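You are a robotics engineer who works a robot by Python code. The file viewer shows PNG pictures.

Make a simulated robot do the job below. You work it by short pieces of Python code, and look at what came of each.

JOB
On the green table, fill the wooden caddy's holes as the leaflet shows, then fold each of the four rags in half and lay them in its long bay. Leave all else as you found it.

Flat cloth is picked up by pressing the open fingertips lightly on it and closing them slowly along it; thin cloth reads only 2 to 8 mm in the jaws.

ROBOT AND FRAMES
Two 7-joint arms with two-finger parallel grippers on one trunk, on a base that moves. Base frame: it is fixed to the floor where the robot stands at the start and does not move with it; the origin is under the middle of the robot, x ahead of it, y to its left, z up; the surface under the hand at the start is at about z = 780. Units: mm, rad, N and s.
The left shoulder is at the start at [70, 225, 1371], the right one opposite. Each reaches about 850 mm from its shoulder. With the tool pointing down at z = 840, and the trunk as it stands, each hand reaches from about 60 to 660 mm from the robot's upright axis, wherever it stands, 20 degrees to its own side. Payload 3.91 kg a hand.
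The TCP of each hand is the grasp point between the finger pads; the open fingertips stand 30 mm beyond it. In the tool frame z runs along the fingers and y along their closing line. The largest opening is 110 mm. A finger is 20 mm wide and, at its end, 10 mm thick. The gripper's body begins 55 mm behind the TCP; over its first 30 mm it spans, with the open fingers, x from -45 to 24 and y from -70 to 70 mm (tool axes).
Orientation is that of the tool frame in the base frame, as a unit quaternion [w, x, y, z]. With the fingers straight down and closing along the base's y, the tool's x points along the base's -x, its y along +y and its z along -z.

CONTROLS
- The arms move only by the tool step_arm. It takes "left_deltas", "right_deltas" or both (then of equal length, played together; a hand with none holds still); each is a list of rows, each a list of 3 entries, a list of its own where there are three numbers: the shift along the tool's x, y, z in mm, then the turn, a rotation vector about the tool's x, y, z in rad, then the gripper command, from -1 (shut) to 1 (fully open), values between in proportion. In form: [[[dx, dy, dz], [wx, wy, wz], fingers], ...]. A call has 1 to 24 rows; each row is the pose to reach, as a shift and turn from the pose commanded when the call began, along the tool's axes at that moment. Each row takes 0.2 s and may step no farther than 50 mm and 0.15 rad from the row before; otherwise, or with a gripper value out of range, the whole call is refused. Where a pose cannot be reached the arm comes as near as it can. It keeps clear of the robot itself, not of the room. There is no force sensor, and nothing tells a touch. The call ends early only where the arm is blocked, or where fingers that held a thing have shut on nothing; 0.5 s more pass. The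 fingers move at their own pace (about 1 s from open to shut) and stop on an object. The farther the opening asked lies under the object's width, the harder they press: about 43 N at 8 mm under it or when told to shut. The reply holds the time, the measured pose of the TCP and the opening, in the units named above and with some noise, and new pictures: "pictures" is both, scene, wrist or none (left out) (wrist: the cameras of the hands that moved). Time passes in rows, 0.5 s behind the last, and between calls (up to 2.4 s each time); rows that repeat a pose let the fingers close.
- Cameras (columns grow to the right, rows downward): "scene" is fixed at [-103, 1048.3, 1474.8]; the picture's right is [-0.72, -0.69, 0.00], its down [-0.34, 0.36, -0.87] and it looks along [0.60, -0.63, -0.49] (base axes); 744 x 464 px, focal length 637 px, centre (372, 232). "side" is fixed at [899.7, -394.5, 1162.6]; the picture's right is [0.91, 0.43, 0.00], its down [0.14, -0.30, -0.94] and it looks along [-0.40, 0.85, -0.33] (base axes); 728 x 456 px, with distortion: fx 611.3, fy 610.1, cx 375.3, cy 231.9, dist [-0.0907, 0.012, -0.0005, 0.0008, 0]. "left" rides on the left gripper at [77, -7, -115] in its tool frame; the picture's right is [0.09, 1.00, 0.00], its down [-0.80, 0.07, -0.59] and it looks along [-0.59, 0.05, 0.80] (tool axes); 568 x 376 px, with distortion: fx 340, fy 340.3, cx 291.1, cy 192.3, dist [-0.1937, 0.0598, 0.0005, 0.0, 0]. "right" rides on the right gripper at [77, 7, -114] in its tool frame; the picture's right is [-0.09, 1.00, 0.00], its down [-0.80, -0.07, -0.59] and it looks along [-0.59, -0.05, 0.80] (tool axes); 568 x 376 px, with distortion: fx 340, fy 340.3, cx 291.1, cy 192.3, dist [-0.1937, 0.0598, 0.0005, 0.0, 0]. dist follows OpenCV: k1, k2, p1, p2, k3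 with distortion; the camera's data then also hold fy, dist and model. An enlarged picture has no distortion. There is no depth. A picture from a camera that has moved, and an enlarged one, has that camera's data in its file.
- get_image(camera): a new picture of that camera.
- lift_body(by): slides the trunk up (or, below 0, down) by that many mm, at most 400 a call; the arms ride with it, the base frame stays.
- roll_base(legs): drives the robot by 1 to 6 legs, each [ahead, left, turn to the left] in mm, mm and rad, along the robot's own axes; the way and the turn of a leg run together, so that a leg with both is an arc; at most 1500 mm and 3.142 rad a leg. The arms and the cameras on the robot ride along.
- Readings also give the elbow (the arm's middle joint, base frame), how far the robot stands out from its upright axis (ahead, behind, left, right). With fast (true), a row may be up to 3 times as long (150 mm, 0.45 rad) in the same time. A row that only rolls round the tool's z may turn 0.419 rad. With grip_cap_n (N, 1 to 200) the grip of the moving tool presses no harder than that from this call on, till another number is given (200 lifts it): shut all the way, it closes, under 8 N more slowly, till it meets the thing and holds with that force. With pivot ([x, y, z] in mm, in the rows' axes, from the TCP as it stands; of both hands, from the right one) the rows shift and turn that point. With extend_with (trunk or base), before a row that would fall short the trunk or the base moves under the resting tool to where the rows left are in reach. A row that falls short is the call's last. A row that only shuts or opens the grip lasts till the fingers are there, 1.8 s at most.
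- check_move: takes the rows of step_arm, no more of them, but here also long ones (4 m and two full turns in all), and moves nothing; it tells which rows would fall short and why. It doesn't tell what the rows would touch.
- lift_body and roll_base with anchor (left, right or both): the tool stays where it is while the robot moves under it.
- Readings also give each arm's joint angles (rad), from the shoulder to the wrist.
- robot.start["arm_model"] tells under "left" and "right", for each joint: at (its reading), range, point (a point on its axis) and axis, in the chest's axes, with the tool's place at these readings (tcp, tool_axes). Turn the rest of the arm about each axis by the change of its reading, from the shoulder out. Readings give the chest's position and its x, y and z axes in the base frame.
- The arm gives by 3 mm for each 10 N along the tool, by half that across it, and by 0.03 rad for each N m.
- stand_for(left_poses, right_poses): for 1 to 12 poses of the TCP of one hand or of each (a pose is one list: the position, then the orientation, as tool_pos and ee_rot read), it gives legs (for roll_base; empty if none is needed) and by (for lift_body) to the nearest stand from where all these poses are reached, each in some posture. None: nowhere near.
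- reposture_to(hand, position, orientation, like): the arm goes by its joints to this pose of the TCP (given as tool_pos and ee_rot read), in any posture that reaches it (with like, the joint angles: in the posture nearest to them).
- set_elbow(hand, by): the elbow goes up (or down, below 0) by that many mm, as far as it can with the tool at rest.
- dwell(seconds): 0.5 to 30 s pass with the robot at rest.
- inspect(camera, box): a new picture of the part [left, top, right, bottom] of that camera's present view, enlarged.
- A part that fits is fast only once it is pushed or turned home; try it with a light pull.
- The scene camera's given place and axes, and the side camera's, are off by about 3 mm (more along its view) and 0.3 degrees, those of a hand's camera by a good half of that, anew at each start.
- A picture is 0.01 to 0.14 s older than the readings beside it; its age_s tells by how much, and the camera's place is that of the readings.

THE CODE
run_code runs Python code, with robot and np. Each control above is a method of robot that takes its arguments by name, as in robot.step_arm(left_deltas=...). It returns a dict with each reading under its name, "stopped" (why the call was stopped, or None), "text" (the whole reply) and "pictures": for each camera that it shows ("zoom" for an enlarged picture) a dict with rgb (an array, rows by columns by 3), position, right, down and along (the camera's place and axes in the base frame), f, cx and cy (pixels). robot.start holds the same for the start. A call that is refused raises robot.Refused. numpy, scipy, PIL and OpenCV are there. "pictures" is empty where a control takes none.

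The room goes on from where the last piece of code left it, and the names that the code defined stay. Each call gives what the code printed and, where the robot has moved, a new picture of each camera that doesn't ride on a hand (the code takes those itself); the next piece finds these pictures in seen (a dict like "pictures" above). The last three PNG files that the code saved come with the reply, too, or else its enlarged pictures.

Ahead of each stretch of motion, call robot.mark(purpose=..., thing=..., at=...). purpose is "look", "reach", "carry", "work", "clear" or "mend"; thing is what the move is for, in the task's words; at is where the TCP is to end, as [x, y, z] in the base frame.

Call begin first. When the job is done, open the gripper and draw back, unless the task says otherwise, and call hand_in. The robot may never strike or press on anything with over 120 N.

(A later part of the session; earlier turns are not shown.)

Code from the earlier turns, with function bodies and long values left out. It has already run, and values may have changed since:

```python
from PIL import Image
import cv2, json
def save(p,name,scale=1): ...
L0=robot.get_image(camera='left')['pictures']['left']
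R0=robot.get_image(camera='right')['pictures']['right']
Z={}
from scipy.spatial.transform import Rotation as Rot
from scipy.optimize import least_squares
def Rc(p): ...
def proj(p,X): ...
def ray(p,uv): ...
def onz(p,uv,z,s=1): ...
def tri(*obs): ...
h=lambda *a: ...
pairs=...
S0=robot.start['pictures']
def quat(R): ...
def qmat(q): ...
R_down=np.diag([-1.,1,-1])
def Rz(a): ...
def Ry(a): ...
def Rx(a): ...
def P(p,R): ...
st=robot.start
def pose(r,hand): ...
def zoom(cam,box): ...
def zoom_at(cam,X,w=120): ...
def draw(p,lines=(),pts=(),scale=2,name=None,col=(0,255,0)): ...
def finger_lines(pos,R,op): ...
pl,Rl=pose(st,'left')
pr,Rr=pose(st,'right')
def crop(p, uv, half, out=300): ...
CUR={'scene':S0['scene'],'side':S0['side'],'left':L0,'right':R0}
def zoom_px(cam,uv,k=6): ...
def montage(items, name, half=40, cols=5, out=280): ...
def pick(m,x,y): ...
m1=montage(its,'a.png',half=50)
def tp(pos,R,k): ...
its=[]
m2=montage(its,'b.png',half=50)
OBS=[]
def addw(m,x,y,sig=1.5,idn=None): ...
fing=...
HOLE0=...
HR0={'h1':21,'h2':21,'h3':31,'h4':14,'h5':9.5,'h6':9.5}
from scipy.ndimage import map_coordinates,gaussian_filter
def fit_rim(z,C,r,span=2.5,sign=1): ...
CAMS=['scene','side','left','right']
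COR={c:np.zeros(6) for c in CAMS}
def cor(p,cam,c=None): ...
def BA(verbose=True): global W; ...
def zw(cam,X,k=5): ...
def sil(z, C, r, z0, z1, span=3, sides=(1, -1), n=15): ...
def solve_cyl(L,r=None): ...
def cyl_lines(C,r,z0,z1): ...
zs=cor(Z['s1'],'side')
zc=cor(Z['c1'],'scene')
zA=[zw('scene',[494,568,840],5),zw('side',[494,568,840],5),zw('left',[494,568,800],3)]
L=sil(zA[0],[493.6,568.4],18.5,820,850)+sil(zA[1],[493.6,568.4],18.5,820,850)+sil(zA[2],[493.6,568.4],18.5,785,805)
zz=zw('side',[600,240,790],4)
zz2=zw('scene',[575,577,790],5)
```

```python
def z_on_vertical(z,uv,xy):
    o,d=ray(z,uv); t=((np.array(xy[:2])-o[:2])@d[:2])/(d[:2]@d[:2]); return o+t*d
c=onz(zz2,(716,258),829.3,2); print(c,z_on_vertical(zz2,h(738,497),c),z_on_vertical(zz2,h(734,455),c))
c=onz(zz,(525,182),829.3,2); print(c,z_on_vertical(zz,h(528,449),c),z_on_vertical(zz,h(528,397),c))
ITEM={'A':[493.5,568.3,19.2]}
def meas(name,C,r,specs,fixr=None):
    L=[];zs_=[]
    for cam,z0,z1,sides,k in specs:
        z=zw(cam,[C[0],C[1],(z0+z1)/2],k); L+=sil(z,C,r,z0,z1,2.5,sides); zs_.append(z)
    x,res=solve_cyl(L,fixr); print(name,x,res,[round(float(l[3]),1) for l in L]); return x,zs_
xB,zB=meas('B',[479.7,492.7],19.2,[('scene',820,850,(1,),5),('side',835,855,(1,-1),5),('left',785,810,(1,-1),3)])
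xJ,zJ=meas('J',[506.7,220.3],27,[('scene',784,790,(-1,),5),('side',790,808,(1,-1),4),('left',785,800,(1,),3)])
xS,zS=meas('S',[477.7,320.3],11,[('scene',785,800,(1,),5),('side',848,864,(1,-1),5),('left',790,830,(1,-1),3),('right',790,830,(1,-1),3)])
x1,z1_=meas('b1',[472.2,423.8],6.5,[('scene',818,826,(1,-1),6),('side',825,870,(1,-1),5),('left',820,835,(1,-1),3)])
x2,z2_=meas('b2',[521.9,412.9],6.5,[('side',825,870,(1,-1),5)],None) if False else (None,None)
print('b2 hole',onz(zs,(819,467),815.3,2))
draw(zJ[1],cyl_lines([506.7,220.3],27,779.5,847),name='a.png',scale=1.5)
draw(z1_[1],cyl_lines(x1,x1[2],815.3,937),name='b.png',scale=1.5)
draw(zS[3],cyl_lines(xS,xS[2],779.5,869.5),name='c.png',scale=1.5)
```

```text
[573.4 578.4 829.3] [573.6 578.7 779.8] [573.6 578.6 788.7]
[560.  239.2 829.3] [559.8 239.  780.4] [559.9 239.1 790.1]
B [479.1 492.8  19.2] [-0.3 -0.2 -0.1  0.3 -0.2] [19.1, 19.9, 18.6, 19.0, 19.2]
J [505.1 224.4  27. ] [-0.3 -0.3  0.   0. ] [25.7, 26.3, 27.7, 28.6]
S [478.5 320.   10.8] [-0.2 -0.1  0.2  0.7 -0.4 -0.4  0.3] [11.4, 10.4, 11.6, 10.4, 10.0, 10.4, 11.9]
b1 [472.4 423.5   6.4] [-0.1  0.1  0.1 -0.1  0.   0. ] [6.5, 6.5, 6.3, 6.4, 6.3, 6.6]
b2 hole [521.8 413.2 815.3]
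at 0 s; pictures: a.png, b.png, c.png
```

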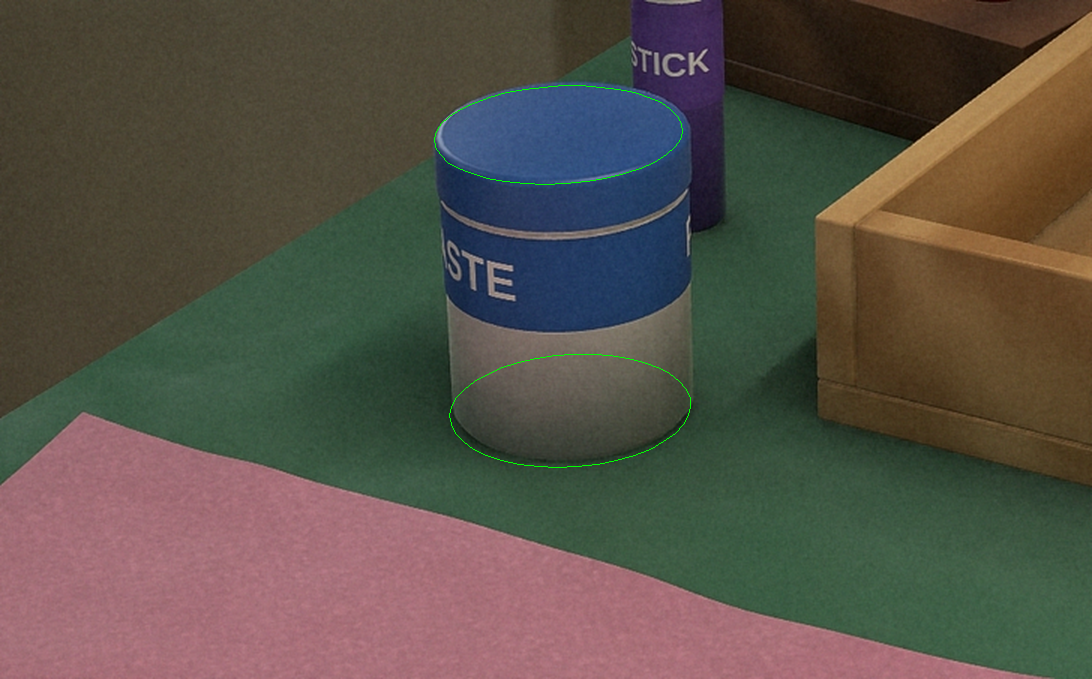

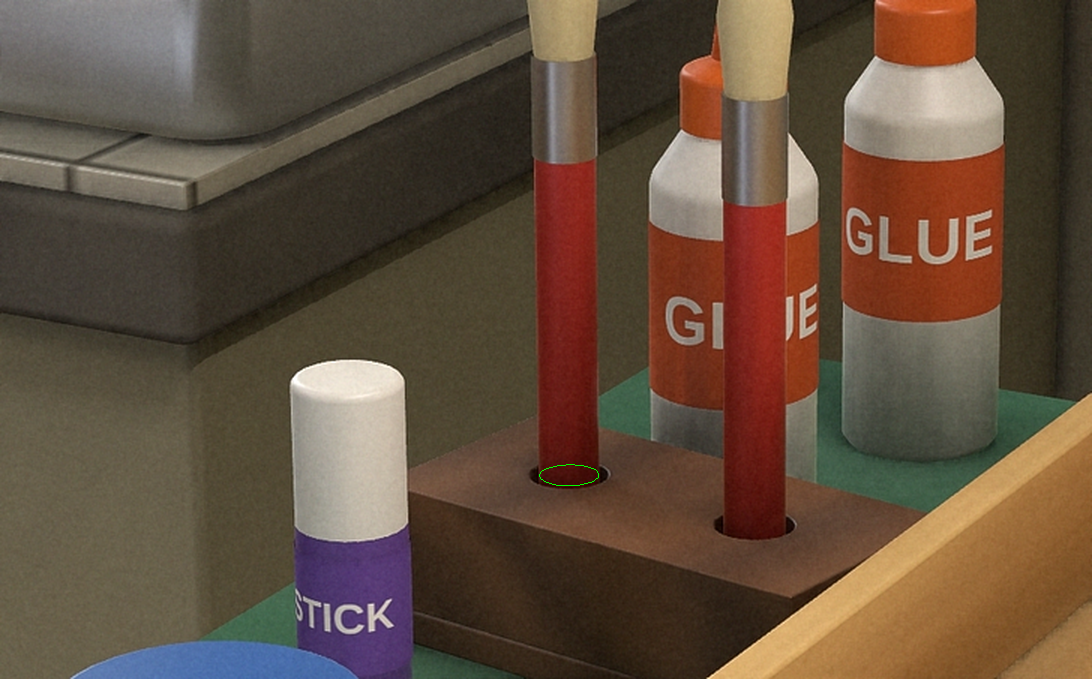

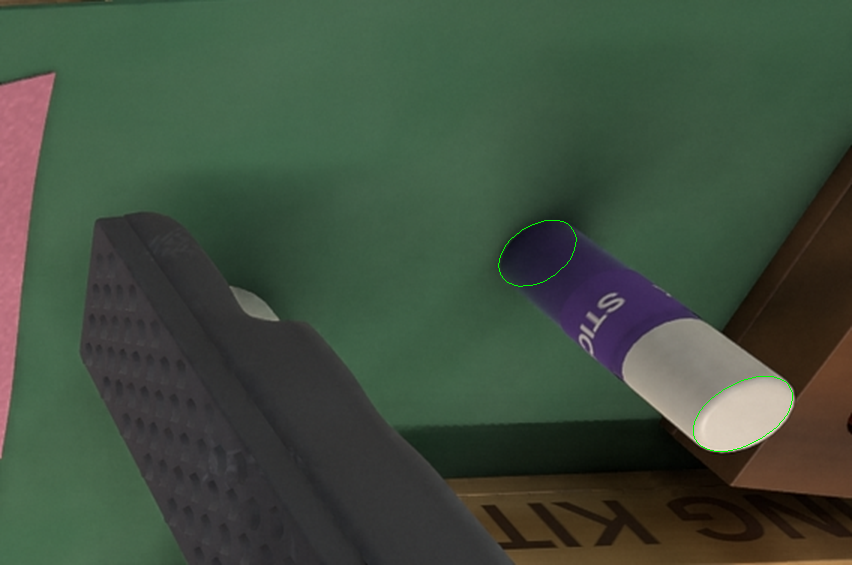

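```python
AM=robot.start['arm_model']
def fk(hand,q,chest=None):
    m=AM[hand]; T=np.eye(4); pts=[]
    for i in range(7):
        p=np.array(m['point'][i]); a=np.array(m['axis'][i]); a=a/np.linalg.norm(a)
        pts.append(T[:3,:3]@p+T[:3,3])
        R=Rot.from_rotvec(a*(q[i]-m['at'][i])).as_matrix(); Ti=np.eye(4); Ti[:3,:3]=R; Ti[:3,3]=p-R@p; T=T@Ti
    pos=T[:3,:3]@np.array(m['tcp'])+T[:3,3]; R=T[:3,:3]@np.array(m['tool_axes']).T; pts=np.array(pts)
    if chest is not None:
        c,Rh=chest; pos=c+Rh@pos; R=Rh@R; pts=c+pts@Rh.T
    return pos,R,pts
def chest_of(bx,by,hd,z): return np.array([bx+2.6,by+1.2,z]),Rz(hd)
def ik(hand,pos,R,chest,q0=None,wq=3.):
    m=AM[hand]; lo,hi=np.array(m['range']).T; q0=np.array(m['at']) if q0 is None else np.array(q0)
    def f(q):
        p,Rq,_=fk(hand,q,chest); return np.r_[p-pos,300*Rot.from_matrix(Rq@R.T).as_rotvec(),wq*(q-q0)*[1,1,1,1,2,1,.1]]
    s=least_squares(f,np.clip(q0,lo+.06,hi-.06),bounds=(lo+.05,hi-.05)); return s.x,np.linalg.norm(s.fun[:6]),fk(hand,s.x,chest)[2]
def Rd(yaw): return Rz(yaw)@R_down
ch=chest_of(250,110,0,1370.6); q=None
for n,p,yaw in (('overA',[493,568,990],90),('A',[493,568,868],90),('h1',[796,536,878],90),('B',[479,493,868],90),('h2',[794,471,878],90),('J',[505,224,856],60),('h3',[791,397,865],90),('S',[478,320,860],60),('h4',[788,334,870],90),('b2',[522,413,900],20),('h5',[787,292,903],90),('b1',[472,423,900],20),('h6',[785,254,903],90)):
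    q,e,pts=ik('left',np.array(p,float),Rd(yaw),ch,q); print(n,np.round(q,2).tolist(),round(e,1),'elbow',pts[3])
# camera housing lowest corner
print(z_on_vertical(zc,h(1343,398),[273-10,523.6]), z_on_vertical(zc,h(1343,398),[273,540]))
def smooth_path(wps,rad=40,n=600):
    # polyline with quadratic-blended corners; returns dense points
    wps=[np.array(w,float) for w in wps]; rads=rad if hasattr(rad,'__len__') else [rad]*(len(wps)-2); out=[wps[0]]
    for i in range(1,len(wps)-1):
        a,b,c=wps[i-1],wps[i],wps[i+1]; la=np.linalg.norm(b-a); lc=np.linalg.norm(c-b)
        ra=min(rads[i-1],la*(1 if i==1 else .5)); rc=min(rads[i-1],lc*(1 if i==len(wps)-2 else .5))
        p0=b+(a-b)*ra/la; p2=b+(c-b)*rc/lc
        for t in np.linspace(0,1,30): out.append((1-t)**2*p0+2*t*(1-t)*b+t*t*p2)
    out.append(wps[-1]); out=np.array(out); s=np.r_[0,np.cumsum(np.linalg.norm(np.diff(out,axis=0),axis=1))]
    u=np.linspace(0,s[-1],n); return np.c_[[np.interp(u,s,out[:,k]) for k in range(3)]].T,s[-1]
def prof(n,a=.3,b=.35):
    t=np.linspace(0,1,2001); v=np.minimum(1,np.minimum(np.sin(np.pi/2*np.minimum(t/a,1)),np.sin(np.pi/2*np.minimum((1-t)/b,1))**1.3)); s=np.cumsum(v); s/=s[-1]
    return np.interp(np.arange(1,n+1)/n,t,s)
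def sstep(x): x=np.clip(x,0,1); return x*x*(3-2*x)
def G(op): return float(np.clip(op/55.-1,-1,1))
def traj(p0,R0,wps,R1=None,g0=None,g1=None,rad=40,v=42,n=None,rwin=(0,1),gwin=(0,.5)):
    pts,Ln=smooth_path([p0]+list(wps),rad); R1=R0 if R1 is None else R1; rv=Rot.from_matrix(R0.T@R1).as_rotvec(); g1=g0 if g1 is None else g1
    def mk(n):
        s=prof(n); out=[]
        for x in s:
            p=np.array([np.interp(x,np.linspace(0,1,len(pts)),pts[:,k]) for k in range(3)])
            f=np.clip((x-rwin[0])/(rwin[1]-rwin[0]),0,1); f=.5*f+.5*sstep(f)
            out.append((p,R0@Rot.from_rotvec(rv*f).as_matrix(),g1 if x>=gwin[0] else g0))
        return out
    if n: return mk(n)
    for n in range(2,60):
        o=mk(n); pp=[(p0,R0)]+[(a,b) for a,b,_ in o]
        if all(np.linalg.norm(b[0]-a[0])<=v and Rot.from_matrix(a[1].T@b[1]).magnitude()<=.145 for a,b in zip(pp,pp[1:])): return o
CMD={'left':(pl.copy(),Rl.copy()),'right':(pr.copy(),Rr.copy())}; GR={'left':1.,'right':1.}; LAST=st
def rows(hand,tr):
    p0,R0=CMD[hand]; return [[(R0.T@(p-p0)).tolist(),Rot.from_matrix(R0.T@R).as_rotvec().tolist(),float(g)] for p,R,g in tr]
def report(r,hands=('left','right')):
    for hd in hands:
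        p,R=pose(r,hd); print(hd,p,'err',p-CMD[hd][0],'rot err deg',np.degrees(Rot.from_matrix(R@CMD[hd][1].T).as_rotvec()).round(2).tolist(),'open',r[hd+'_opening'],'q',np.round(r[hd+'_joint angles'],2).tolist(),'elbow',r[hd+'_elbow'])
    print('t',r['time'],'stopped',r['stopped'],'base',r['robot x, y, heading'],'chest',r['chest position'])
def go(left=None,right=None,quiet=False,**kw):
    global LAST
    tr={k:v for k,v in (('left',left),('right',right)) if v is not None}; n=max(len(t) for t in tr.values())
    for k in tr: tr[k]=list(tr[k])+[tr[k][-1]]*(n-len(tr[k]))
    assert n<=24,n
    r=robot.step_arm(**{k+'_deltas':rows(k,t) for k,t in tr.items()},**kw); LAST=r
    for k,t in tr.items(): CMD[k]=(t[-1][0].copy(),t[-1][1].copy()); GR[k]=t[-1][2]
    if r['stopped']: print('STOPPED',r['text'])
    if not quiet: report(r,tr.keys())
    return r
def chk(left=None,right=None):
    tr={k:v for k,v in (('left',left),('right',right)) if v is not None}; n=max(len(t) for t in tr.values())
    for k in tr: tr[k]=list(tr[k])+[tr[k][-1]]*(n-len(tr[k]))
    r=robot.check_move(**{k+'_deltas':rows(k,t) for k,t in tr.items()}); print(n,'rows:',r['text']); return r
def T(hand,wps,R1=None,op=None,**kw): return traj(*CMD[hand],wps,R1,GR[hand],GR[hand] if op is None else G(op),**kw)
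tl=T('left',[[244,459,990]],Rd(90),op=66); tr_=T('right',[[330,-260,1020]],Rd(0),n=len(tl))
chk(tl,tr_)
```

```text
overA [-0.1, -0.23, 0.98, 2.16, -0.14, -1.92, 0.7] 0.0 elbow [ 302.2  281.  1075.8]
A [-0.17, -0.24, 0.95, 1.86, -0.14, -1.57, 0.75] 0.0 elbow [ 280.7  278.  1078.4]
h1 [0.46, 0.2, 0.36, 0.99, -0.12, -1.49, 1.28] 0.1 elbow [ 465.7  400.8 1117.7]
B [-0.35, -0.35, 0.85, 2.0, -0.58, -1.51, 1.25] 2.1 elbow [ 234.9  245.  1096.7]
h2 [0.4, 0.16, 0.3, 1.08, -0.5, -1.51, 1.73] 0.1 elbow [ 452.6  388.5 1107.7]
J [-0.46, 0.25, -0.36, 1.99, -0.57, -1.46, 2.05] 0.1 elbow [ 207.8  402.9 1100.8]
h3 [0.36, 0.1, 0.16, 1.14, -0.51, -1.5, 1.89] 0.1 elbow [ 442.   366.9 1099.1]
S [-0.71, 0.11, 0.03, 2.11, -0.57, -1.37, 1.65] 0.1 elbow [ 139.9  367.7 1132.3]
h4 [0.33, 0.04, 0.05, 1.19, -0.5, -1.52, 2.01] 0.1 elbow [ 436.6  347.2 1095. ]
b2 [-0.47, -0.28, 0.48, 2.13, -0.5, -1.59, 0.3] 0.1 elbow [ 204.1  259.9 1103.5]
h5 [0.33, -0.03, 0.01, 1.29, -0.47, -1.63, 2.04] 0.1 elbow [ 434.5  326.3 1093.9]
b1 [-0.63, -0.35, 0.45, 2.22, -0.13, -1.51, -0.08] 0.7 elbow [ 165.4  239.  1130.8]
h6 [0.31, -0.05, -0.13, 1.31, -0.14, -1.63, 1.85] 0.1 elbow [ 430.1  315.4 1092.6]
[ 263.5  524.  1041.4] [ 259.1  530.2 1046.6]
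19 rows: left hand would fall short: row 7, 8, 9, 10, 11, 12, 13, 14, 15, 16, 17, 18, 19 (row 7: the arm would meet the robot's body; short by 5.0 mm and 0.07 rad; another posture of the arm reaches the last pose; with extend_with the robot looks for a place from which the rows are in reach)
right hand would fall short: row 8, 9, 10, 11, 12, 13, 14, 15, 16, 17, 18, 19 (row 8: the arm would meet the robot's body; short by 22.0 mm and 0.0 rad; another posture of the arm reaches the last pose; with extend_with the robot looks for a place from which the rows are in reach)
at 0 s; pictures: scene, side
```

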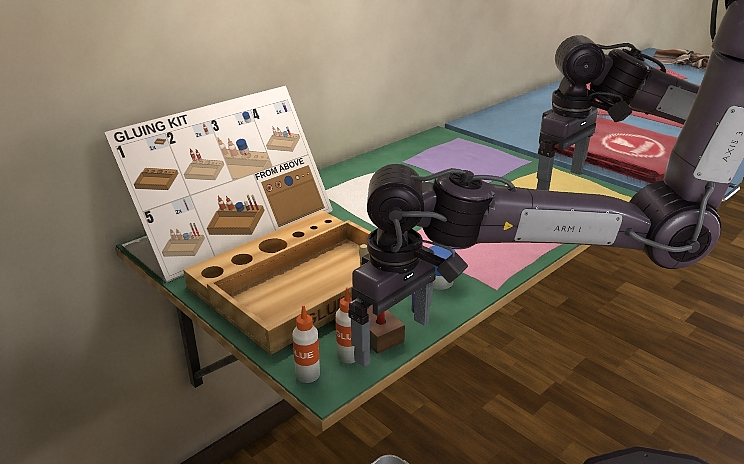

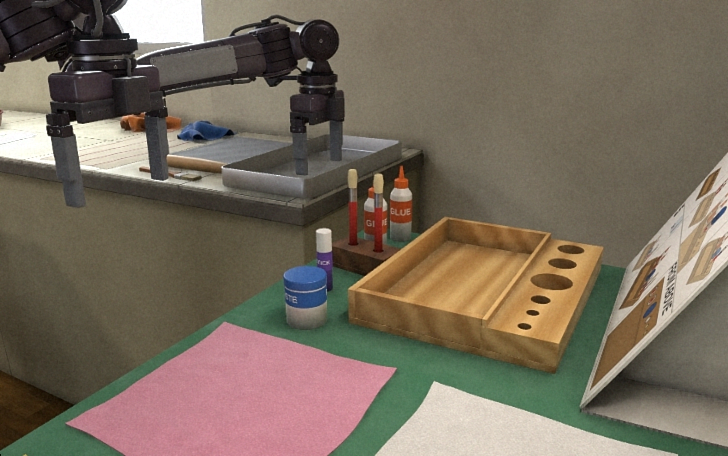

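```python
def chkp(hand,poses,off=(0,0,0)):
    tr=[(np.array(p,float)-off,Rd(y) if np.isscalar(y) else y,1.) for p,y in poses]
    r=robot.check_move(**{hand+'_deltas':rows(hand,tr)}); return r
r=chkp('left',[([350,530,990],45)]); print({k:v for k,v in r.items() if k!='pictures'})
for off in ((250,110,0),(220,110,0),(200,110,0),(230,50,0),(200,50,0)):
    seq=[([493,568,990],90),([493,568,868],90),([493,568,935],90),([796,536,935],90),([796,536,878],90),([796,536,970],90),([479,493,980],90),([479,493,868],90),([479,493,935],90),([794,471,935],90),([794,471,970],90),([505,224,930],60),([505,224,856],60),([505,224,920],60),([791,397,920],90),([478,320,930],60),([478,320,860],60),([788,334,930],90),([522,413,990],20),([522,413,900],20),([787,292,960],90),([472,423,990],20),([472,423,900],20),([785,254,960],90)]
    print(off,chkp('left',seq,np.array(off))['text'])
for p in ([370,-100,1011],[370,-150,1011],[400,-200,1011],[420,-250,1011],[450,-250,1011],[350,-100,1011]):
    print(p,chkp('right',[(p,0)])['text'])
```

```text
{'stopped': None, 'text': "left hand would fall short: row 1 (row 1: the arm would meet the robot's body; short by 27.0 mm and 0.384 rad; another posture of the arm reaches the last pose; with extend_with the robot looks for a place from which the rows are in reach)", 'left hand would fall short': "row 1 (row 1: the arm would meet the robot's body; short by 27.0 mm and 0.384 rad; another posture of the arm reaches the last pose; with extend_with the robot looks for a place from which the rows are in reach)"}
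Traceback (most recent call last):
  File "code12", line 8, in <module>
    print(off,chkp('left',seq,np.array(off))['text'])
              ~~~~^^^^^^^^^^^^^^^^^^^^^^^^^^
  File "code12", line 4, in chkp
    r=robot.check_move(**{hand+'_deltas':rows(hand,tr)}); return r
Refused: row 22 goes too far
at 0 s; pictures: scene, side
```

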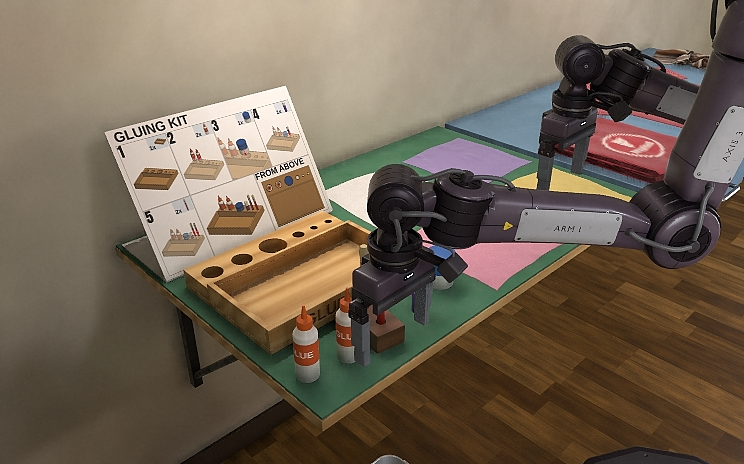

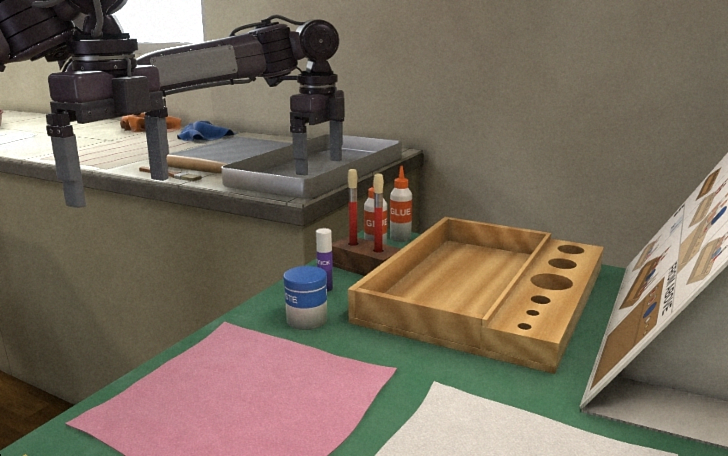

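```python
for off in ((250,110,0),(220,110,0),(230,50,0)):
    seq=[([493,568,990],-90),([493,568,868],-90),([493,568,935],-90),([796,536,935],-90),([796,536,878],-90),([796,536,970],-90),([479,493,980],-90),([479,493,868],-90),([479,493,935],-90),([794,471,935],-90),([794,471,970],-90),([505,224,930],-60),([505,224,856],-60),([505,224,920],-60),([791,397,920],-90),([478,320,930],-60),([478,320,860],-60),([788,334,930],-90)]
    print(off,chkp('left',seq,np.array(off))['text'])
    seq=[([493,568,990],-90),([788,334,930],-90),([522,413,990],-30),([522,413,900],-30),([522,413,960],-30),([787,292,960],-80),([787,292,1000],-80),([472,423,990],-30),([472,423,900],-30),([472,423,960],-30),([785,254,960],-80)]
    print(off,chkp('left',seq,np.array(off))['text'])
for p in ([370,-100,1011],[370,-150,1011],[350,-200,1011],[320,-250,1011],[300,-200,990]):
    print(p,chkp('right',[(p,90)])['text'])
```

```text
(250, 110, 0) left hand would fall short: row 8, 12, 15, 16 (row 8: the arm would meet the robot's body; short by 37.0 mm and 0.0 rad; another posture of the arm reaches the last pose; with extend_with the robot looks for a place from which the rows are in reach)
(250, 110, 0) left hand would fall short: row 11 (row 11: the arm would meet the other arm; short by 54.0 mm and 0.122 rad; another posture of the arm reaches the last pose; with extend_with the robot looks for a place from which the rows are in reach)
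(220, 110, 0) left hand would fall short: row 8, 12, 13, 14, 15 (row 8: the arm would meet the robot's body; short by 22.0 mm and 0.0 rad; another posture of the arm reaches the last pose; with extend_with the robot looks for a place from which the rows are in reach)
(220, 110, 0) every row is in reach
(230, 50, 0) left hand would fall short: row 8, 17 (row 8: the arm would meet the robot's body; short by 23.0 mm and 0.0 rad; another posture of the arm reaches the last pose; with extend_with the robot looks for a place from which the rows are in reach)
(230, 50, 0) every row is in reach
[370, -100, 1011] right hand would fall short: row 1 (row 1: the arm would meet the robot's body; short by 145.0 mm and 1.379 rad; another posture of the arm reaches the last pose; with extend_with the robot looks for a place from which the rows are in reach)
[370, -150, 1011] right hand would fall short: row 1 (row 1: the arm would meet the robot's body; short by 190.0 mm and 1.379 rad; another posture of the arm reaches the last pose; with extend_with the robot looks for a place from which the rows are in reach)
[350, -200, 1011] right hand would fall short: row 1 (row 1: the arm would meet the robot's body; short by 234.0 mm and 1.379 rad; another posture of the arm reaches the last pose; with extend_with the robot looks for a place from which the rows are in reach)
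[320, -250, 1011] right hand would fall short: row 1 (row 1: the arm would meet the robot's body; short by 283.0 mm and 1.396 rad; another posture of the arm reaches the last pose; with extend_with the robot looks for a place from which the rows are in reach)
[300, -200, 990] right hand would fall short: row 1 (row 1: the arm would meet the robot's body; short by 242.0 mm and 1.379 rad; another posture of the arm reaches the last pose; with extend_with the robot looks for a place from which the rows are in reach)
at 0 s; pictures: scene, side
```

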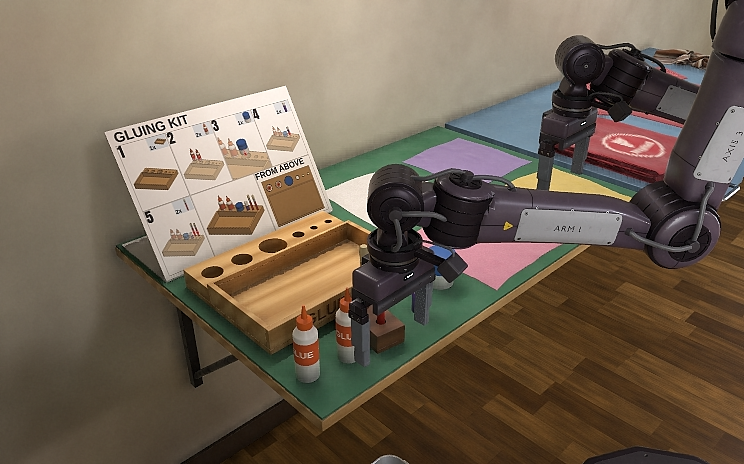

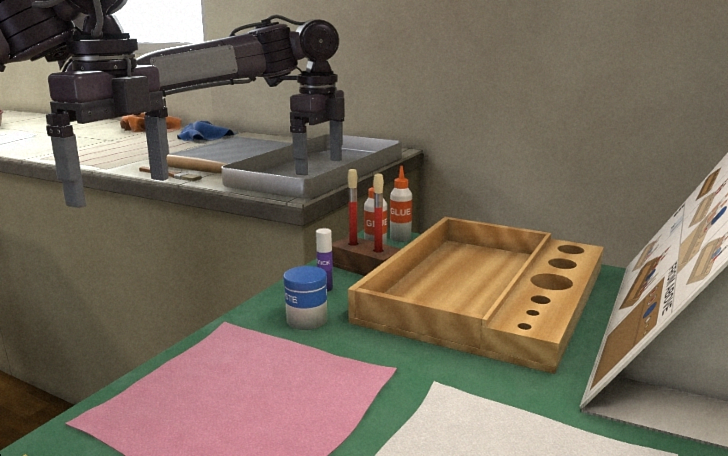

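```python
def ik2(hand,pos,R,chest,q2=.45,q0=None):
    m=AM[hand]; lo,hi=np.array(m['range']).T; q0=np.array(m['at']) if q0 is None else np.array(q0); best=None
    def f(q):
        p,Rq,_=fk(hand,q,chest); return np.r_[p-pos,300*Rot.from_matrix(Rq@R.T).as_rotvec(),10*(q[1]-q2),1*q[4]]
    for q7 in (q0[6],-1.5,1.5):
        x=np.clip(q0,lo+.06,hi-.06); x[6]=q7
        s=least_squares(f,x,bounds=(lo+.05,hi-.05))
        if best is None or s.cost<best.cost-1e-3: best=s
    return best.x,np.linalg.norm(best.fun[:6]),fk(hand,best.x,chest)[2]
ch0=chest_of(1,1.4,0,1370.6)
for q2 in (.3,.5,.7):
    q,e,pts=ik2('left',np.array([254,459,985.]),Rd(-90),ch0,q2); print('L',np.round(q,2).tolist(),round(e,1),pts[3],pts[4])
    q,e,pts=ik2('right',np.array([330,-200,985.]),Rd(90),ch0,q2); print('R',np.round(q,2).tolist(),round(e,1),pts[3],pts[4])
ch=chest_of(240,110,0,1370.6); q=None
for n,p,yaw in (('overA',[493,568,990],-90),('A',[493,568,868],-90),('h1',[796,536,878],-90),('B',[479,493,868],-90),('h2',[794,471,878],-90),('J',[505,224,856],-60),('h3',[791,397,865],-90),('S',[478,320,860],-60),('h4',[788,334,870],-90),('b2',[522,413,900],-30),('h5',[787,292,903],-90),('b1',[472,423,900],-30),('h6',[785,254,903],-90)):
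    q,e,pts=ik2('left',np.array(p,float),Rd(yaw),ch,.5,q); print(n,np.round(q,2).tolist(),round(e,1),'elbow',pts[3],pts[4])
```

```text
L [-0.34, 0.08, 0.6, 2.11, 0.73, -1.96, -2.81] 0.3 [ -14.1  261.  1085. ] [ 231.7  393.1 1146.5]
R [-0.29, 0.29, -0.31, 2.23, 0.54, -1.91, -1.71] 0.0 [   5.3 -303.9 1087.8] [ 259.9 -190.4 1150.1]
L [-0.35, 0.08, 0.59, 2.11, 0.74, -1.96, -2.82] 0.5 [ -14.6  261.9 1085.2] [ 231.9  392.9 1146.3]
R [-0.19, 0.45, -0.48, 2.21, 0.9, -1.96, -1.85] 0.0 [  36.1 -347.3 1098. ] [ 263.1 -180.9 1146.7]
L [-0.35, 0.09, 0.59, 2.11, 0.75, -1.96, -2.82] 0.7 [ -15.1  262.7 1085.5] [ 232.1  392.7 1146.1]
R [-0.19, 0.46, -0.48, 2.21, 0.9, -1.96, -1.85] 0.3 [  36.7 -348.3 1098.4] [ 263.  -180.7 1146.5]
overA [-0.32, 0.04, 0.63, 2.13, 0.63, -1.96, -2.76] 0.7 elbow [ 230.1  359.4 1082.4] [ 467.3  503.1 1151.2]
A [-0.13, -0.01, 0.59, 1.69, 1.42, -1.63, 2.71] 0.5 elbow [ 288.1  340.9 1071.5] [ 524.8  500.2 1053.8]
h1 [0.69, 0.48, -0.04, 0.6, -1.07, -1.12, -0.83] 0.0 elbow [ 493.7  472.4 1179. ] [ 746.1  581.3 1100.9]
B [-0.57, 0.52, 0.4, 1.88, -1.42, -0.92, -0.3] 0.0 elbow [ 185.5  489.2 1145.7] [ 461.4  550.2 1103.2]
h2 [0.71, 0.49, -0.35, 0.71, -1.25, -0.94, -0.42] 0.0 elbow [ 497.8  469.9 1181.2] [ 769.4  526.2 1112.4]
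J [0.2, 0.6, -0.93, 1.86, -1.42, -1.05, 1.32] 0.1 elbow [ 373.4  489.8 1122.7] [ 551.3  269.6 1083.4]
h3 [0.84, 0.51, -0.9, 0.8, -1.26, -0.6, -0.02] 0.0 elbow [ 518.1  466.  1200.7] [ 790.   439.4 1116.8]
S [-0.43, 0.5, -0.16, 2.01, -1.33, -1.18, 0.64] 0.0 elbow [ 217.2  475.5 1122.7] [ 486.   389.  1078.4]
h4 [1.25, 0.46, -1.88, 0.99, -1.04, 0.0, 0.57] 0.0 elbow [ 570.6  450.  1279.6] [ 788.   333.9 1134.9]
b2 [-0.27, 0.92, -0.17, 2.01, -1.42, -0.77, 1.38] 0.4 elbow [ 278.5  570.6 1189. ] [ 539.   462.3 1143.7]
h5 [1.26, 0.44, -1.76, 1.06, -1.16, -0.09, 0.63] 0.0 elbow [ 574.6  443.8 1283.5] [ 791.1  297.5 1167.6]
b1 [1.56, 1.36, -2.52, 2.18, -0.72, -0.48, 1.65] 0.7 elbow [ 383.3  624.5 1355.5] [ 492.3  451.2 1156.1]
h6 [1.19, 0.37, -1.62, 1.02, -1.22, -0.2, 0.63] 0.1 elbow [ 576.   422.5 1265.4] [ 793.6  266.  1166.5]
at 0 s; pictures: none, as the robot has not moved
```

```python
def jac(hand,q,chest):
    p,R,_=fk(hand,q,chest); J=np.zeros((6,7))
    for i in range(7):
        d=np.array(q,float); d[i]+=1e-5; p2,R2,_=fk(hand,d,chest); J[:3,i]=(p2-p)/1e-5; J[3:,i]=300*Rot.from_matrix(R2@R.T).as_rotvec()/1e-5
    return p,R,J
def follow(hand,q,poses,chest,step=15):
    q=np.array(q,float); lo,hi=np.array(AM[hand]['range']).T; out=[]
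    for p1,R1 in poses:
        p0,R0,_=fk(hand,q,chest); rv=Rot.from_matrix(R1@R0.T).as_rotvec(); n=int(max(np.linalg.norm(p1-p0)/step,np.linalg.norm(rv)/.06))+1
        for k in range(1,n+3):
            f=min(k/n,1); pt=p0+(p1-p0)*f; Rt=Rot.from_rotvec(rv*f).as_matrix()@R0
            p,R,J=jac(hand,q,chest); e=np.r_[pt-p,300*Rot.from_matrix(Rt@R.T).as_rotvec()]
            dq=J.T@np.linalg.solve(J@J.T+25*np.eye(6),e); sat=(q+dq<lo)|(q+dq>hi)
            if sat.any(): J[:,sat]=0; dq=J.T@np.linalg.solve(J@J.T+25*np.eye(6),e)
            q=np.clip(q+dq,lo,hi)
        p,R,pts=fk(hand,q,chest); out.append((q.copy(),np.linalg.norm(p-p1),chest[1].T@(pts[3]-chest[0])))
    return out
def show(o,labs=None):
    for i,(q,e,el) in enumerate(o): print(labs[i] if labs else i,np.round(q,2).tolist(),round(e,1),el)
ch0=(np.array([3.6,2.6,1370.6]),np.array(st['chest axes']).T)
show(follow('left',AM['left']['at'],[(np.array([350,530,936+54*f]),Rd(45*f)) for f in (.25,.5,.75,1)],ch0))
show(follow('left',AM['left']['at'],[(p,R) for p,R,g in tl[4:9]],ch0))
show(follow('right',AM['right']['at'],[(p,R) for p,R,g in tr_[4:10]],ch0))
off=np.array([250,110,0]);seq=[([493,568,990],-90),([493,568,868],-90),([493,568,935],-90),([796,536,935],-90),([796,536,878],-90),([796,536,970],-90),([479,493,980],-90),([479,493,868],-90),([479,493,935],-90),([794,471,935],-90),([794,471,970],-90),([505,224,930],-60),([505,224,856],-60),([505,224,920],-60),([791,397,920],-90),([478,320,930],-60),([478,320,860],-60),([788,334,930],-90)]
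show(follow('left',AM['left']['at'],[(np.array(p)-off,Rd(y)) for p,y in seq],ch0),[str(s) for s in seq])
for y in (-30,-15,15,30):
    for p in ([370,66,1011],[370,0,1011],[370,-100,1011],[430,-100,1011],[370,-100,960]):
        t=chkp('right',[(p,y)])['text']; print(y,p,t[:115])
```

```text
0 [0.1, 0.09, 0.85, 1.67, -0.07, -1.8, -0.58] 0.0 [ 109.8  264.2 -293.8]
1 [0.09, 0.1, 0.82, 1.7, 0.01, -1.84, -0.44] 0.0 [ 108.4  268.8 -293.3]
2 [0.09, 0.13, 0.79, 1.73, 0.09, -1.88, -0.29] 0.0 [ 106.7  274.9 -292.5]
3 [0.08, 0.15, 0.76, 1.75, 0.17, -1.92, -0.14] 0.0 [ 104.7  282.3 -291.3]
0 [0.04, 0.03, 0.86, 1.76, -0.05, -1.81, -0.56] 0.0 [  92.7  246.3 -297.8]
1 [0.02, 0.01, 0.85, 1.8, -0.01, -1.82, -0.48] 0.0 [  85.3  242.2 -298.6]
2 [-0.01, 0.0, 0.84, 1.84, 0.04, -1.83, -0.39] 0.0 [  77.5  238.7 -299.2]
3 [-0.04, -0.01, 0.83, 1.88, 0.09, -1.85, -0.29] 0.0 [  69.2  235.7 -299.6]
4 [-0.07, -0.01, 0.82, 1.91, 0.14, -1.86, -0.19] 0.0 [  60.7  233.2 -299.6]
0 [0.04, -0.02, -0.66, 1.96, 0.03, -2.0, 0.64] 0.0 [  94.1 -210.  -298.9]
1 [-0.0, 0.01, -0.62, 2.02, 0.03, -2.01, 0.59] 0.0 [  82.4 -219.8 -300.2]
2 [-0.05, 0.03, -0.55, 2.07, 0.0, -2.01, 0.55] 0.4 [  68.4 -226.  -300.7]
3 [-0.1, 0.05, -0.5, 2.12, 0.0, -2.01, 0.5] 0.6 [  56.1 -232.9 -300.5]
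4 [-0.14, 0.06, -0.43, 2.16, 0.0, -2.01, 0.44] 0.5 [  44.1 -237.7 -299.7]
5 [-0.18, 0.07, -0.37, 2.2, 0.0, -2.01, 0.37] 0.1 [  33.  -240.7 -298.6]
([493, 568, 990], -90) [0.18, -0.33, 1.29, 2.14, -0.72, -1.97, -2.18] 0.0 [ 123.8  144.5 -283.9]
([493, 568, 868], -90) [-0.1, -0.23, 1.11, 1.83, -0.77, -1.58, -1.92] 0.0 [  45.7  173.4 -295.1]
([493, 568, 935], -90) [0.07, -0.31, 1.25, 2.01, -0.78, -1.8, -2.06] 0.0 [  93.9  149.  -289.5]
([796, 536, 935], -90) [0.48, 0.2, 0.46, 1.13, -0.55, -1.65, -1.52] 0.0 [ 217.   291.9 -250. ]
([796, 536, 878], -90) [0.47, 0.26, 0.36, 0.95, -0.5, -1.47, -1.52] 0.0 [ 214.4  305.9 -247.2]
([796, 536, 970], -90) [0.5, 0.17, 0.5, 1.21, -0.57, -1.76, -1.53] 0.0 [ 223.7  283.5 -248.1]
([479, 493, 980], -90) [-0.36, -0.37, 0.74, 2.33, -0.05, -1.82, -2.33] 0.0 [ -19.9  127.  -270.9]
([479, 493, 868], -90) [-0.39, -0.37, 0.72, 2.03, -0.05, -1.51, -2.31] 0.0 [ -27.3  128.2 -268.9]
([479, 493, 935], -90) [-0.38, -0.38, 0.73, 2.22, -0.05, -1.69, -2.32] 0.0 [ -25.6  123.7 -267.9]
([794, 471, 935], -90) [0.38, 0.11, 0.26, 1.3, 0.02, -1.69, -1.86] 0.0 [ 195.2  259.8 -268.3]
([794, 471, 970], -90) [0.39, 0.11, 0.25, 1.38, 0.02, -1.78, -1.86] 0.0 [ 198.7  261.1 -266.4]
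([505, 224, 930], -60) [-0.44, 0.37, -0.6, 2.22, 0.33, -1.67, -0.69] 0.0 [ -37.7  320.5 -263.7]
([505, 224, 856], -60) [-0.47, 0.27, -0.54, 2.01, 0.32, -1.46, -0.77] 0.0 [ -51.2  292.5 -266.9]
([505, 224, 920], -60) [-0.44, 0.36, -0.6, 2.2, 0.34, -1.64, -0.7] 0.0 [ -39.6  317.9 -263.8]
([791, 397, 920], -90) [0.32, 0.04, 0.13, 1.35, -0.01, -1.67, -1.69] 0.0 [ 181.   237.9 -276.7]
([478, 320, 930], -60) [-0.78, 0.15, -0.15, 2.35, 0.26, -1.55, -1.1] 0.0 [-128.2  263.7 -224.7]
([478, 320, 860], -60) [-0.75, 0.04, -0.11, 2.13, 0.24, -1.38, -1.17] 0.0 [-122.1  233.9 -233.2]
([788, 334, 930], -90) [0.3, -0.0, 0.01, 1.41, -0.03, -1.71, -1.55] 0.0 [ 175.8  222.3 -279.3]
-30 [370, 66, 1011] every row is in reach
-30 [370, 0, 1011] every row is in reach
-30 [370, -100, 1011] every row is in reach
-30 [430, -100, 1011] every row is in reach
-30 [370, -100, 960] every row is in reach
-15 [370, 66, 1011] every row is in reach
-15 [370, 0, 1011] every row is in reach
-15 [370, -100, 1011] every row is in reach
-15 [430, -100, 1011] every row is in reach
-15 [370, -100, 960] every row is in reach
15 [370, 66, 1011] every row is in reach
15 [370, 0, 1011] right hand would fall short: row 1 (row 1: the arm would meet the robot's body; short by 26.0 mm and 0.105 rad; ano
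15 [370, -100, 1011] right hand would fall short: row 1 (row 1: the arm would meet the robot's body; short by 102.0 mm and 0.175 rad; an
15 [430, -100, 1011] right hand would fall short: row 1 (row 1: the arm would meet the robot's body; short by 117.0 mm and 0.175 rad; an
15 [370, -100, 960] right hand would fall short: row 1 (row 1: the arm would meet the robot's body; short by 98.0 mm and 0.157 rad; ano
30 [370, 66, 1011] right hand would fall short: row 1 (row 1: the arm would meet the robot's body; short by 0.0 mm and 0.314 rad; anot
30 [370, 0, 1011] right hand would fall short: row 1 (row 1: the arm would meet the robot's body; short by 40.0 mm and 0.314 rad; ano
30 [370, -100, 1011] right hand would fall short: row 1 (row 1: the arm would meet the robot's body; short by 121.0 mm and 0.384 rad; an
30 [430, -100, 1011] right hand would fall short: row 1 (row 1: the arm would meet the robot's body; short by 132.0 mm and 0.401 rad; an
30 [370, -100, 960] right hand would fall short: row 1 (row 1: the arm would meet the robot's body; short by 118.0 mm and 0.349 rad; an
at 0 s; pictures: scene, side
```

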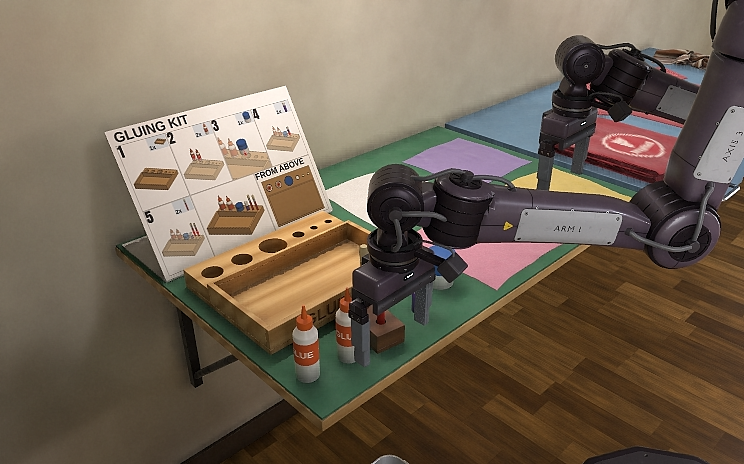

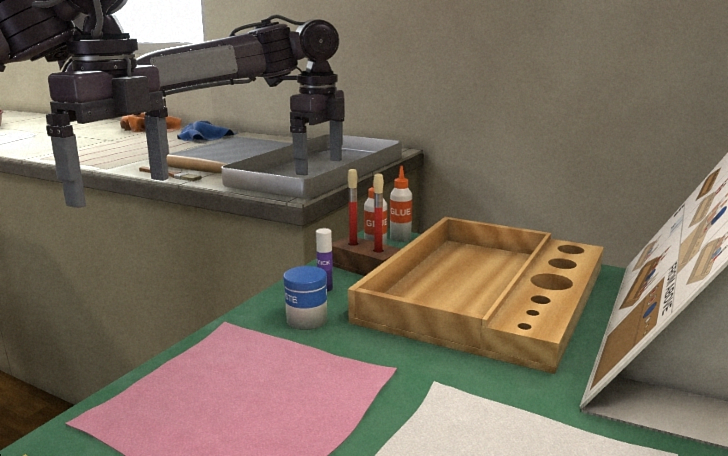

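```python
def chk2(lp,rp,off=(0,0,0)):
    n=max(len(lp),len(rp)); lp=lp+[lp[-1]]*(n-len(lp)); rp=rp+[rp[-1]]*(n-len(rp))
    f=lambda ps:[(np.array(p,float)-off,Rd(y) if np.isscalar(y) else y,1.) for p,y in ps]
    return robot.check_move(left_deltas=rows('left',f(lp)),right_deltas=rows('right',f(rp)))['text']
for off in ((200,150,0),(210,130,0),(220,140,0),(200,100,0),(190,170,0)):
    off=np.array(off); rp=[(np.array([370,-170,990])+off,-30)]
    seq=[([493,568,985],-90),([493,568,868],-90),([493,568,935],-90),([796,536,935],-90),([796,536,878],-90),([796,536,970],-90),([479,493,975],-90),([479,493,868],-90),([479,493,935],-90),([794,471,935],-90),([794,471,970],-90),([505,224,930],-90),([505,224,856],-90),([505,224,920],-90),([791,397,920],-90),([478,320,930],-90),([478,320,860],-90),([788,334,930],-90)]
    print(off,chk2(seq,rp,off))
    seq=[([493,568,985],-90),([788,334,930],-90),([522,413,990],-40),([522,413,900],-40),([522,413,960],-40),([787,292,960],-80),([787,292,1000],-80),([472,423,990],-40),([472,423,900],-40),([472,423,960],-40),([785,254,960],-80)]
    print(off,chk2(seq,rp,off))
off=np.array([200,150,0])
seq=[([493,568,985],-90),([493,568,868],-90),([493,568,935],-90),([796,536,935],-90),([796,536,878],-90),([796,536,970],-90),([479,493,975],-90),([479,493,868],-90),([479,493,935],-90),([794,471,935],-90),([794,471,970],-90),([505,224,930],-90),([505,224,856],-90),([505,224,920],-90),([791,397,860],-90),([478,320,930],-90),([478,320,860],-90),([788,334,870],-90),([785,254,900],-90)]
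show(follow('left',AM['left']['at'],[(np.array(p)-off,Rd(y)) for p,y in seq],ch0),[str(s) for s in seq])
zl=zw('left',[413,555,275],1.5); zr=zw('right',[413,555,275],2)
a=np.linspace(0,2*np.pi,60); ring=np.c_[413+140*np.cos(a),555+140*np.sin(a),np.full(60,275)]
draw(zl,[ring],name='a.png',scale=1.5); draw(zr,[ring,ring*[1,1,0]],name='b.png',scale=1.5)
```

```text
[200 150   0] every row is in reach
[200 150   0] every row is in reach
[210 130   0] every row is in reach
[210 130   0] every row is in reach
[220 140   0] left hand would fall short: row 8 (row 8: the arm would meet the robot's body; short by 12.0 mm and 0.0 rad; another posture of the arm reaches the last pose; with extend_with the robot looks for a place from which the rows are in reach)
[220 140   0] every row is in reach
[200 100   0] every row is in reach
[200 100   0] every row is in reach
[190 170   0] every row is in reach
[190 170   0] every row is in reach
([493, 568, 985], -90) [0.1, -0.34, 1.05, 2.12, -0.73, -1.96, -1.95] 0.0 [ 105.4  138.5 -285.3]
([493, 568, 868], -90) [-0.14, -0.19, 0.89, 1.81, -0.77, -1.58, -1.71] 0.0 [  38.6  182.5 -295.9]
([493, 568, 935], -90) [0.01, -0.31, 1.02, 2.0, -0.78, -1.81, -1.84] 0.0 [  79.9  148.8 -290.4]
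([796, 536, 935], -90) [0.62, 0.22, 0.29, 0.92, -0.5, -1.57, -1.43] 0.0 [ 252.2  293.  -224.8]
([796, 536, 878], -90) [0.65, 0.26, 0.19, 0.7, -0.43, -1.38, -1.46] 0.0 [ 257.7  302.4 -216.9]
([796, 536, 970], -90) [0.63, 0.19, 0.35, 1.01, -0.54, -1.68, -1.43] 0.0 [ 255.   286.1 -224.5]
([479, 493, 975], -90) [-0.28, -0.38, 0.66, 2.27, -0.43, -1.84, -1.9] 0.0 [   4.9  122.9 -276.2]
([479, 493, 868], -90) [-0.39, -0.24, 0.58, 1.98, -0.44, -1.53, -1.75] 0.0 [ -27.8  161.  -278.1]
([479, 493, 935], -90) [-0.32, -0.35, 0.65, 2.17, -0.46, -1.72, -1.84] 0.0 [  -8.3  131.7 -275.9]
([794, 471, 935], -90) [0.54, 0.11, 0.2, 1.07, -0.28, -1.63, -1.52] 0.0 [ 237.9  258.6 -243.5]
([794, 471, 970], -90) [0.55, 0.09, 0.23, 1.16, -0.29, -1.72, -1.52] 0.0 [ 240.4  254.2 -242.3]
([505, 224, 930], -90) [-0.31, 0.11, -0.46, 2.06, -0.25, -1.74, -0.86] 0.0 [  -8.3  247.2 -289.4]
([505, 224, 856], -90) [-0.28, 0.17, -0.49, 1.86, -0.24, -1.53, -0.81] 0.0 [   1.   263.9 -289.7]
([505, 224, 920], -90) [-0.31, 0.12, -0.46, 2.04, -0.26, -1.71, -0.85] 0.0 [  -8.1  249.5 -289.2]
([791, 397, 860], -90) [0.54, 0.07, 0.02, 0.88, -0.3, -1.41, -1.33] 0.0 [ 237.9  243.8 -245.3]
([478, 320, 930], -90) [-0.56, 0.01, -0.08, 2.22, -0.41, -1.67, -1.09] 0.0 [ -76.1  223.2 -264. ]
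([478, 320, 860], -90) [-0.53, 0.12, -0.14, 2.02, -0.39, -1.47, -1.0] 0.0 [ -65.5  257.4 -267.1]
([788, 334, 870], -90) [0.53, 0.0, -0.07, 0.93, -0.32, -1.45, -1.19] 0.0 [ 235.3  223.  -247.9]
([785, 254, 900], -90) [0.54, -0.09, -0.18, 0.99, -0.27, -1.53, -1.1] 0.0 [ 236.7  191.4 -245.1]
at 0 s; pictures: scene, side, a.png, b.png
```

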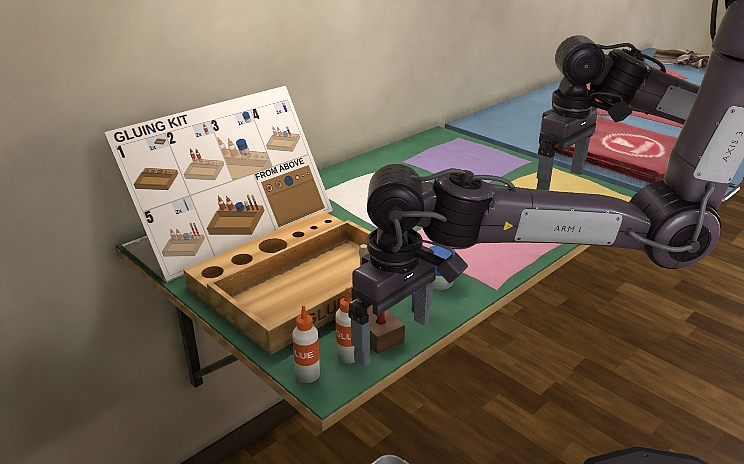

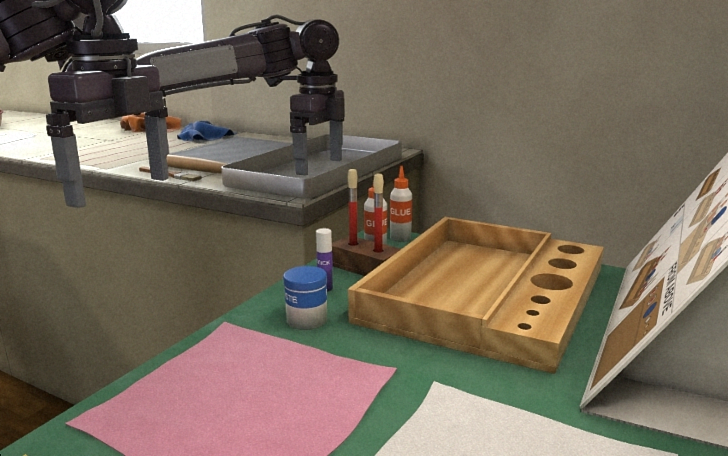

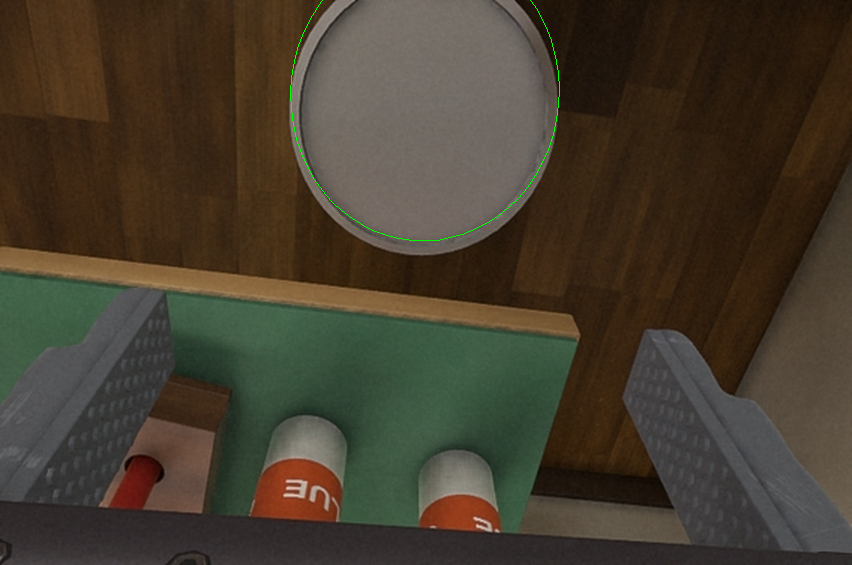

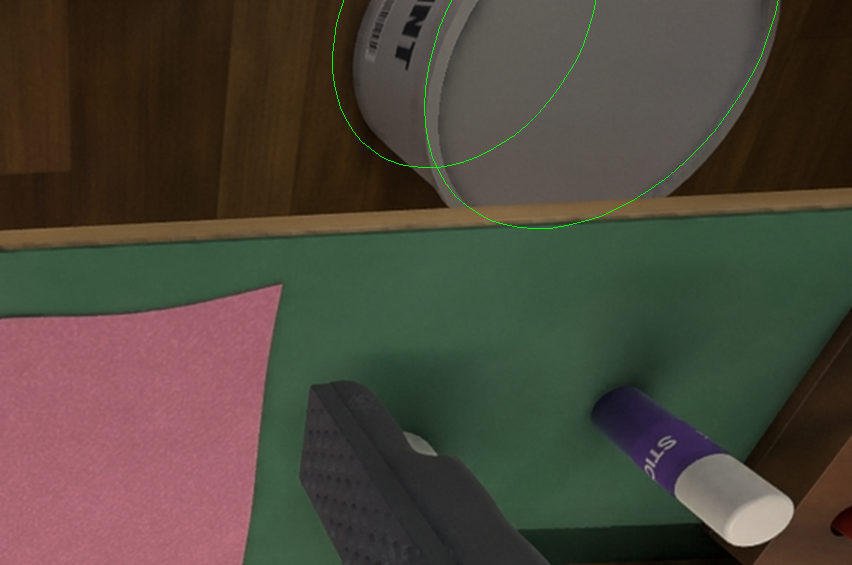

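```python
tl=T('left',[[340,520,975],[289.5,439,985]],Rd(-90),op=66,n=17)
for endp,rw in (([380,-250,915],(.25,1)),([400,-240,900],(.3,1)),([400,-240,880],(.3,1)),([430,-240,880],(.3,1))):
    tr_=T('right',[[endp[0],-40,endp[2]],endp],Rd(90),op=66,rwin=rw,rad=90); 
    print(endp,len(tr_)); 
    if len(tr_)<=24: chk(tl,tr_)
```

```text
[380, -250, 915] 25
[400, -240, 900] 26
[400, -240, 880] 26
[430, -240, 880] 26
at 0 s; pictures: none, as the robot has not moved
```

```python
def traj(p0,R0,wps,R1=None,g0=None,g1=None,rad=40,v=42,n=None,rwin=(0,1),gat=0,ab=(.3,.35)):
    # position eased along the path; the turn eased in time within rwin (fractions of the duration)
    pts,Ln=smooth_path([p0]+list(wps),rad); R1=R0 if R1 is None else R1; rv=Rot.from_matrix(R0.T@R1).as_rotvec(); g1=g0 if g1 is None else g1
    pr_=np.r_[0,prof(200,.2,.2)]
    def mk(n):
        s=prof(n,*ab); out=[]
        for i,x in enumerate(s):
            p=np.array([np.interp(x,np.linspace(0,1,len(pts)),pts[:,k]) for k in range(3)]); t=(i+1)/n
            f=np.interp((t-rwin[0])/(rwin[1]-rwin[0]),np.linspace(0,1,201),pr_)
            out.append((p,R0@Rot.from_rotvec(rv*f).as_matrix(),g1 if t>=gat else g0))
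        return out
    if n: return mk(n)
    for n in range(2,60):
        o=mk(n); pp=[(p0,R0)]+[(a,b) for a,b,_ in o]
        if all(np.linalg.norm(b[0]-a[0])<=v and Rot.from_matrix(a[1].T@b[1]).magnitude()<=.145 for a,b in zip(pp,pp[1:])): return o
for endp,rw in (([380,-250,915],(.3,1)),([400,-240,900],(.3,1)),([400,-240,880],(.3,1)),([430,-240,880],(.3,1))):
    tr_=T('right',[[endp[0],-40,endp[2]],endp],Rd(90),op=66,rwin=rw,rad=90); tl=T('left',[[289.5,439,985]],Rd(-90),op=66,n=len(tr_))
    print(endp,len(tr_)); 
    if len(tr_)<=24: chk(tl,tr_)
```

```text
[380, -250, 915] 19
19 rows: right hand would fall short: row 8, 10, 11, 12, 13, 14, 15, 16, 17, 18, 19 (row 8: the arm would meet the robot's body; short by 5.0 mm and 0.017 rad; another posture of the arm reaches the last pose; with extend_with the robot looks for a place from which the rows are in reach)
[400, -240, 900] 19
19 rows: right hand would fall short: row 9, 10, 11, 12, 13, 14, 15, 16, 17, 18, 19 (row 9: the arm would meet the robot's body; short by 20.0 mm and 0.105 rad; another posture of the arm reaches the last pose; with extend_with the robot looks for a place from which the rows are in reach)
[400, -240, 880] 19
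19 rows: every row is in reach
[430, -240, 880] 19
19 rows: every row is in reach
at 0 s; pictures: scene, side
```

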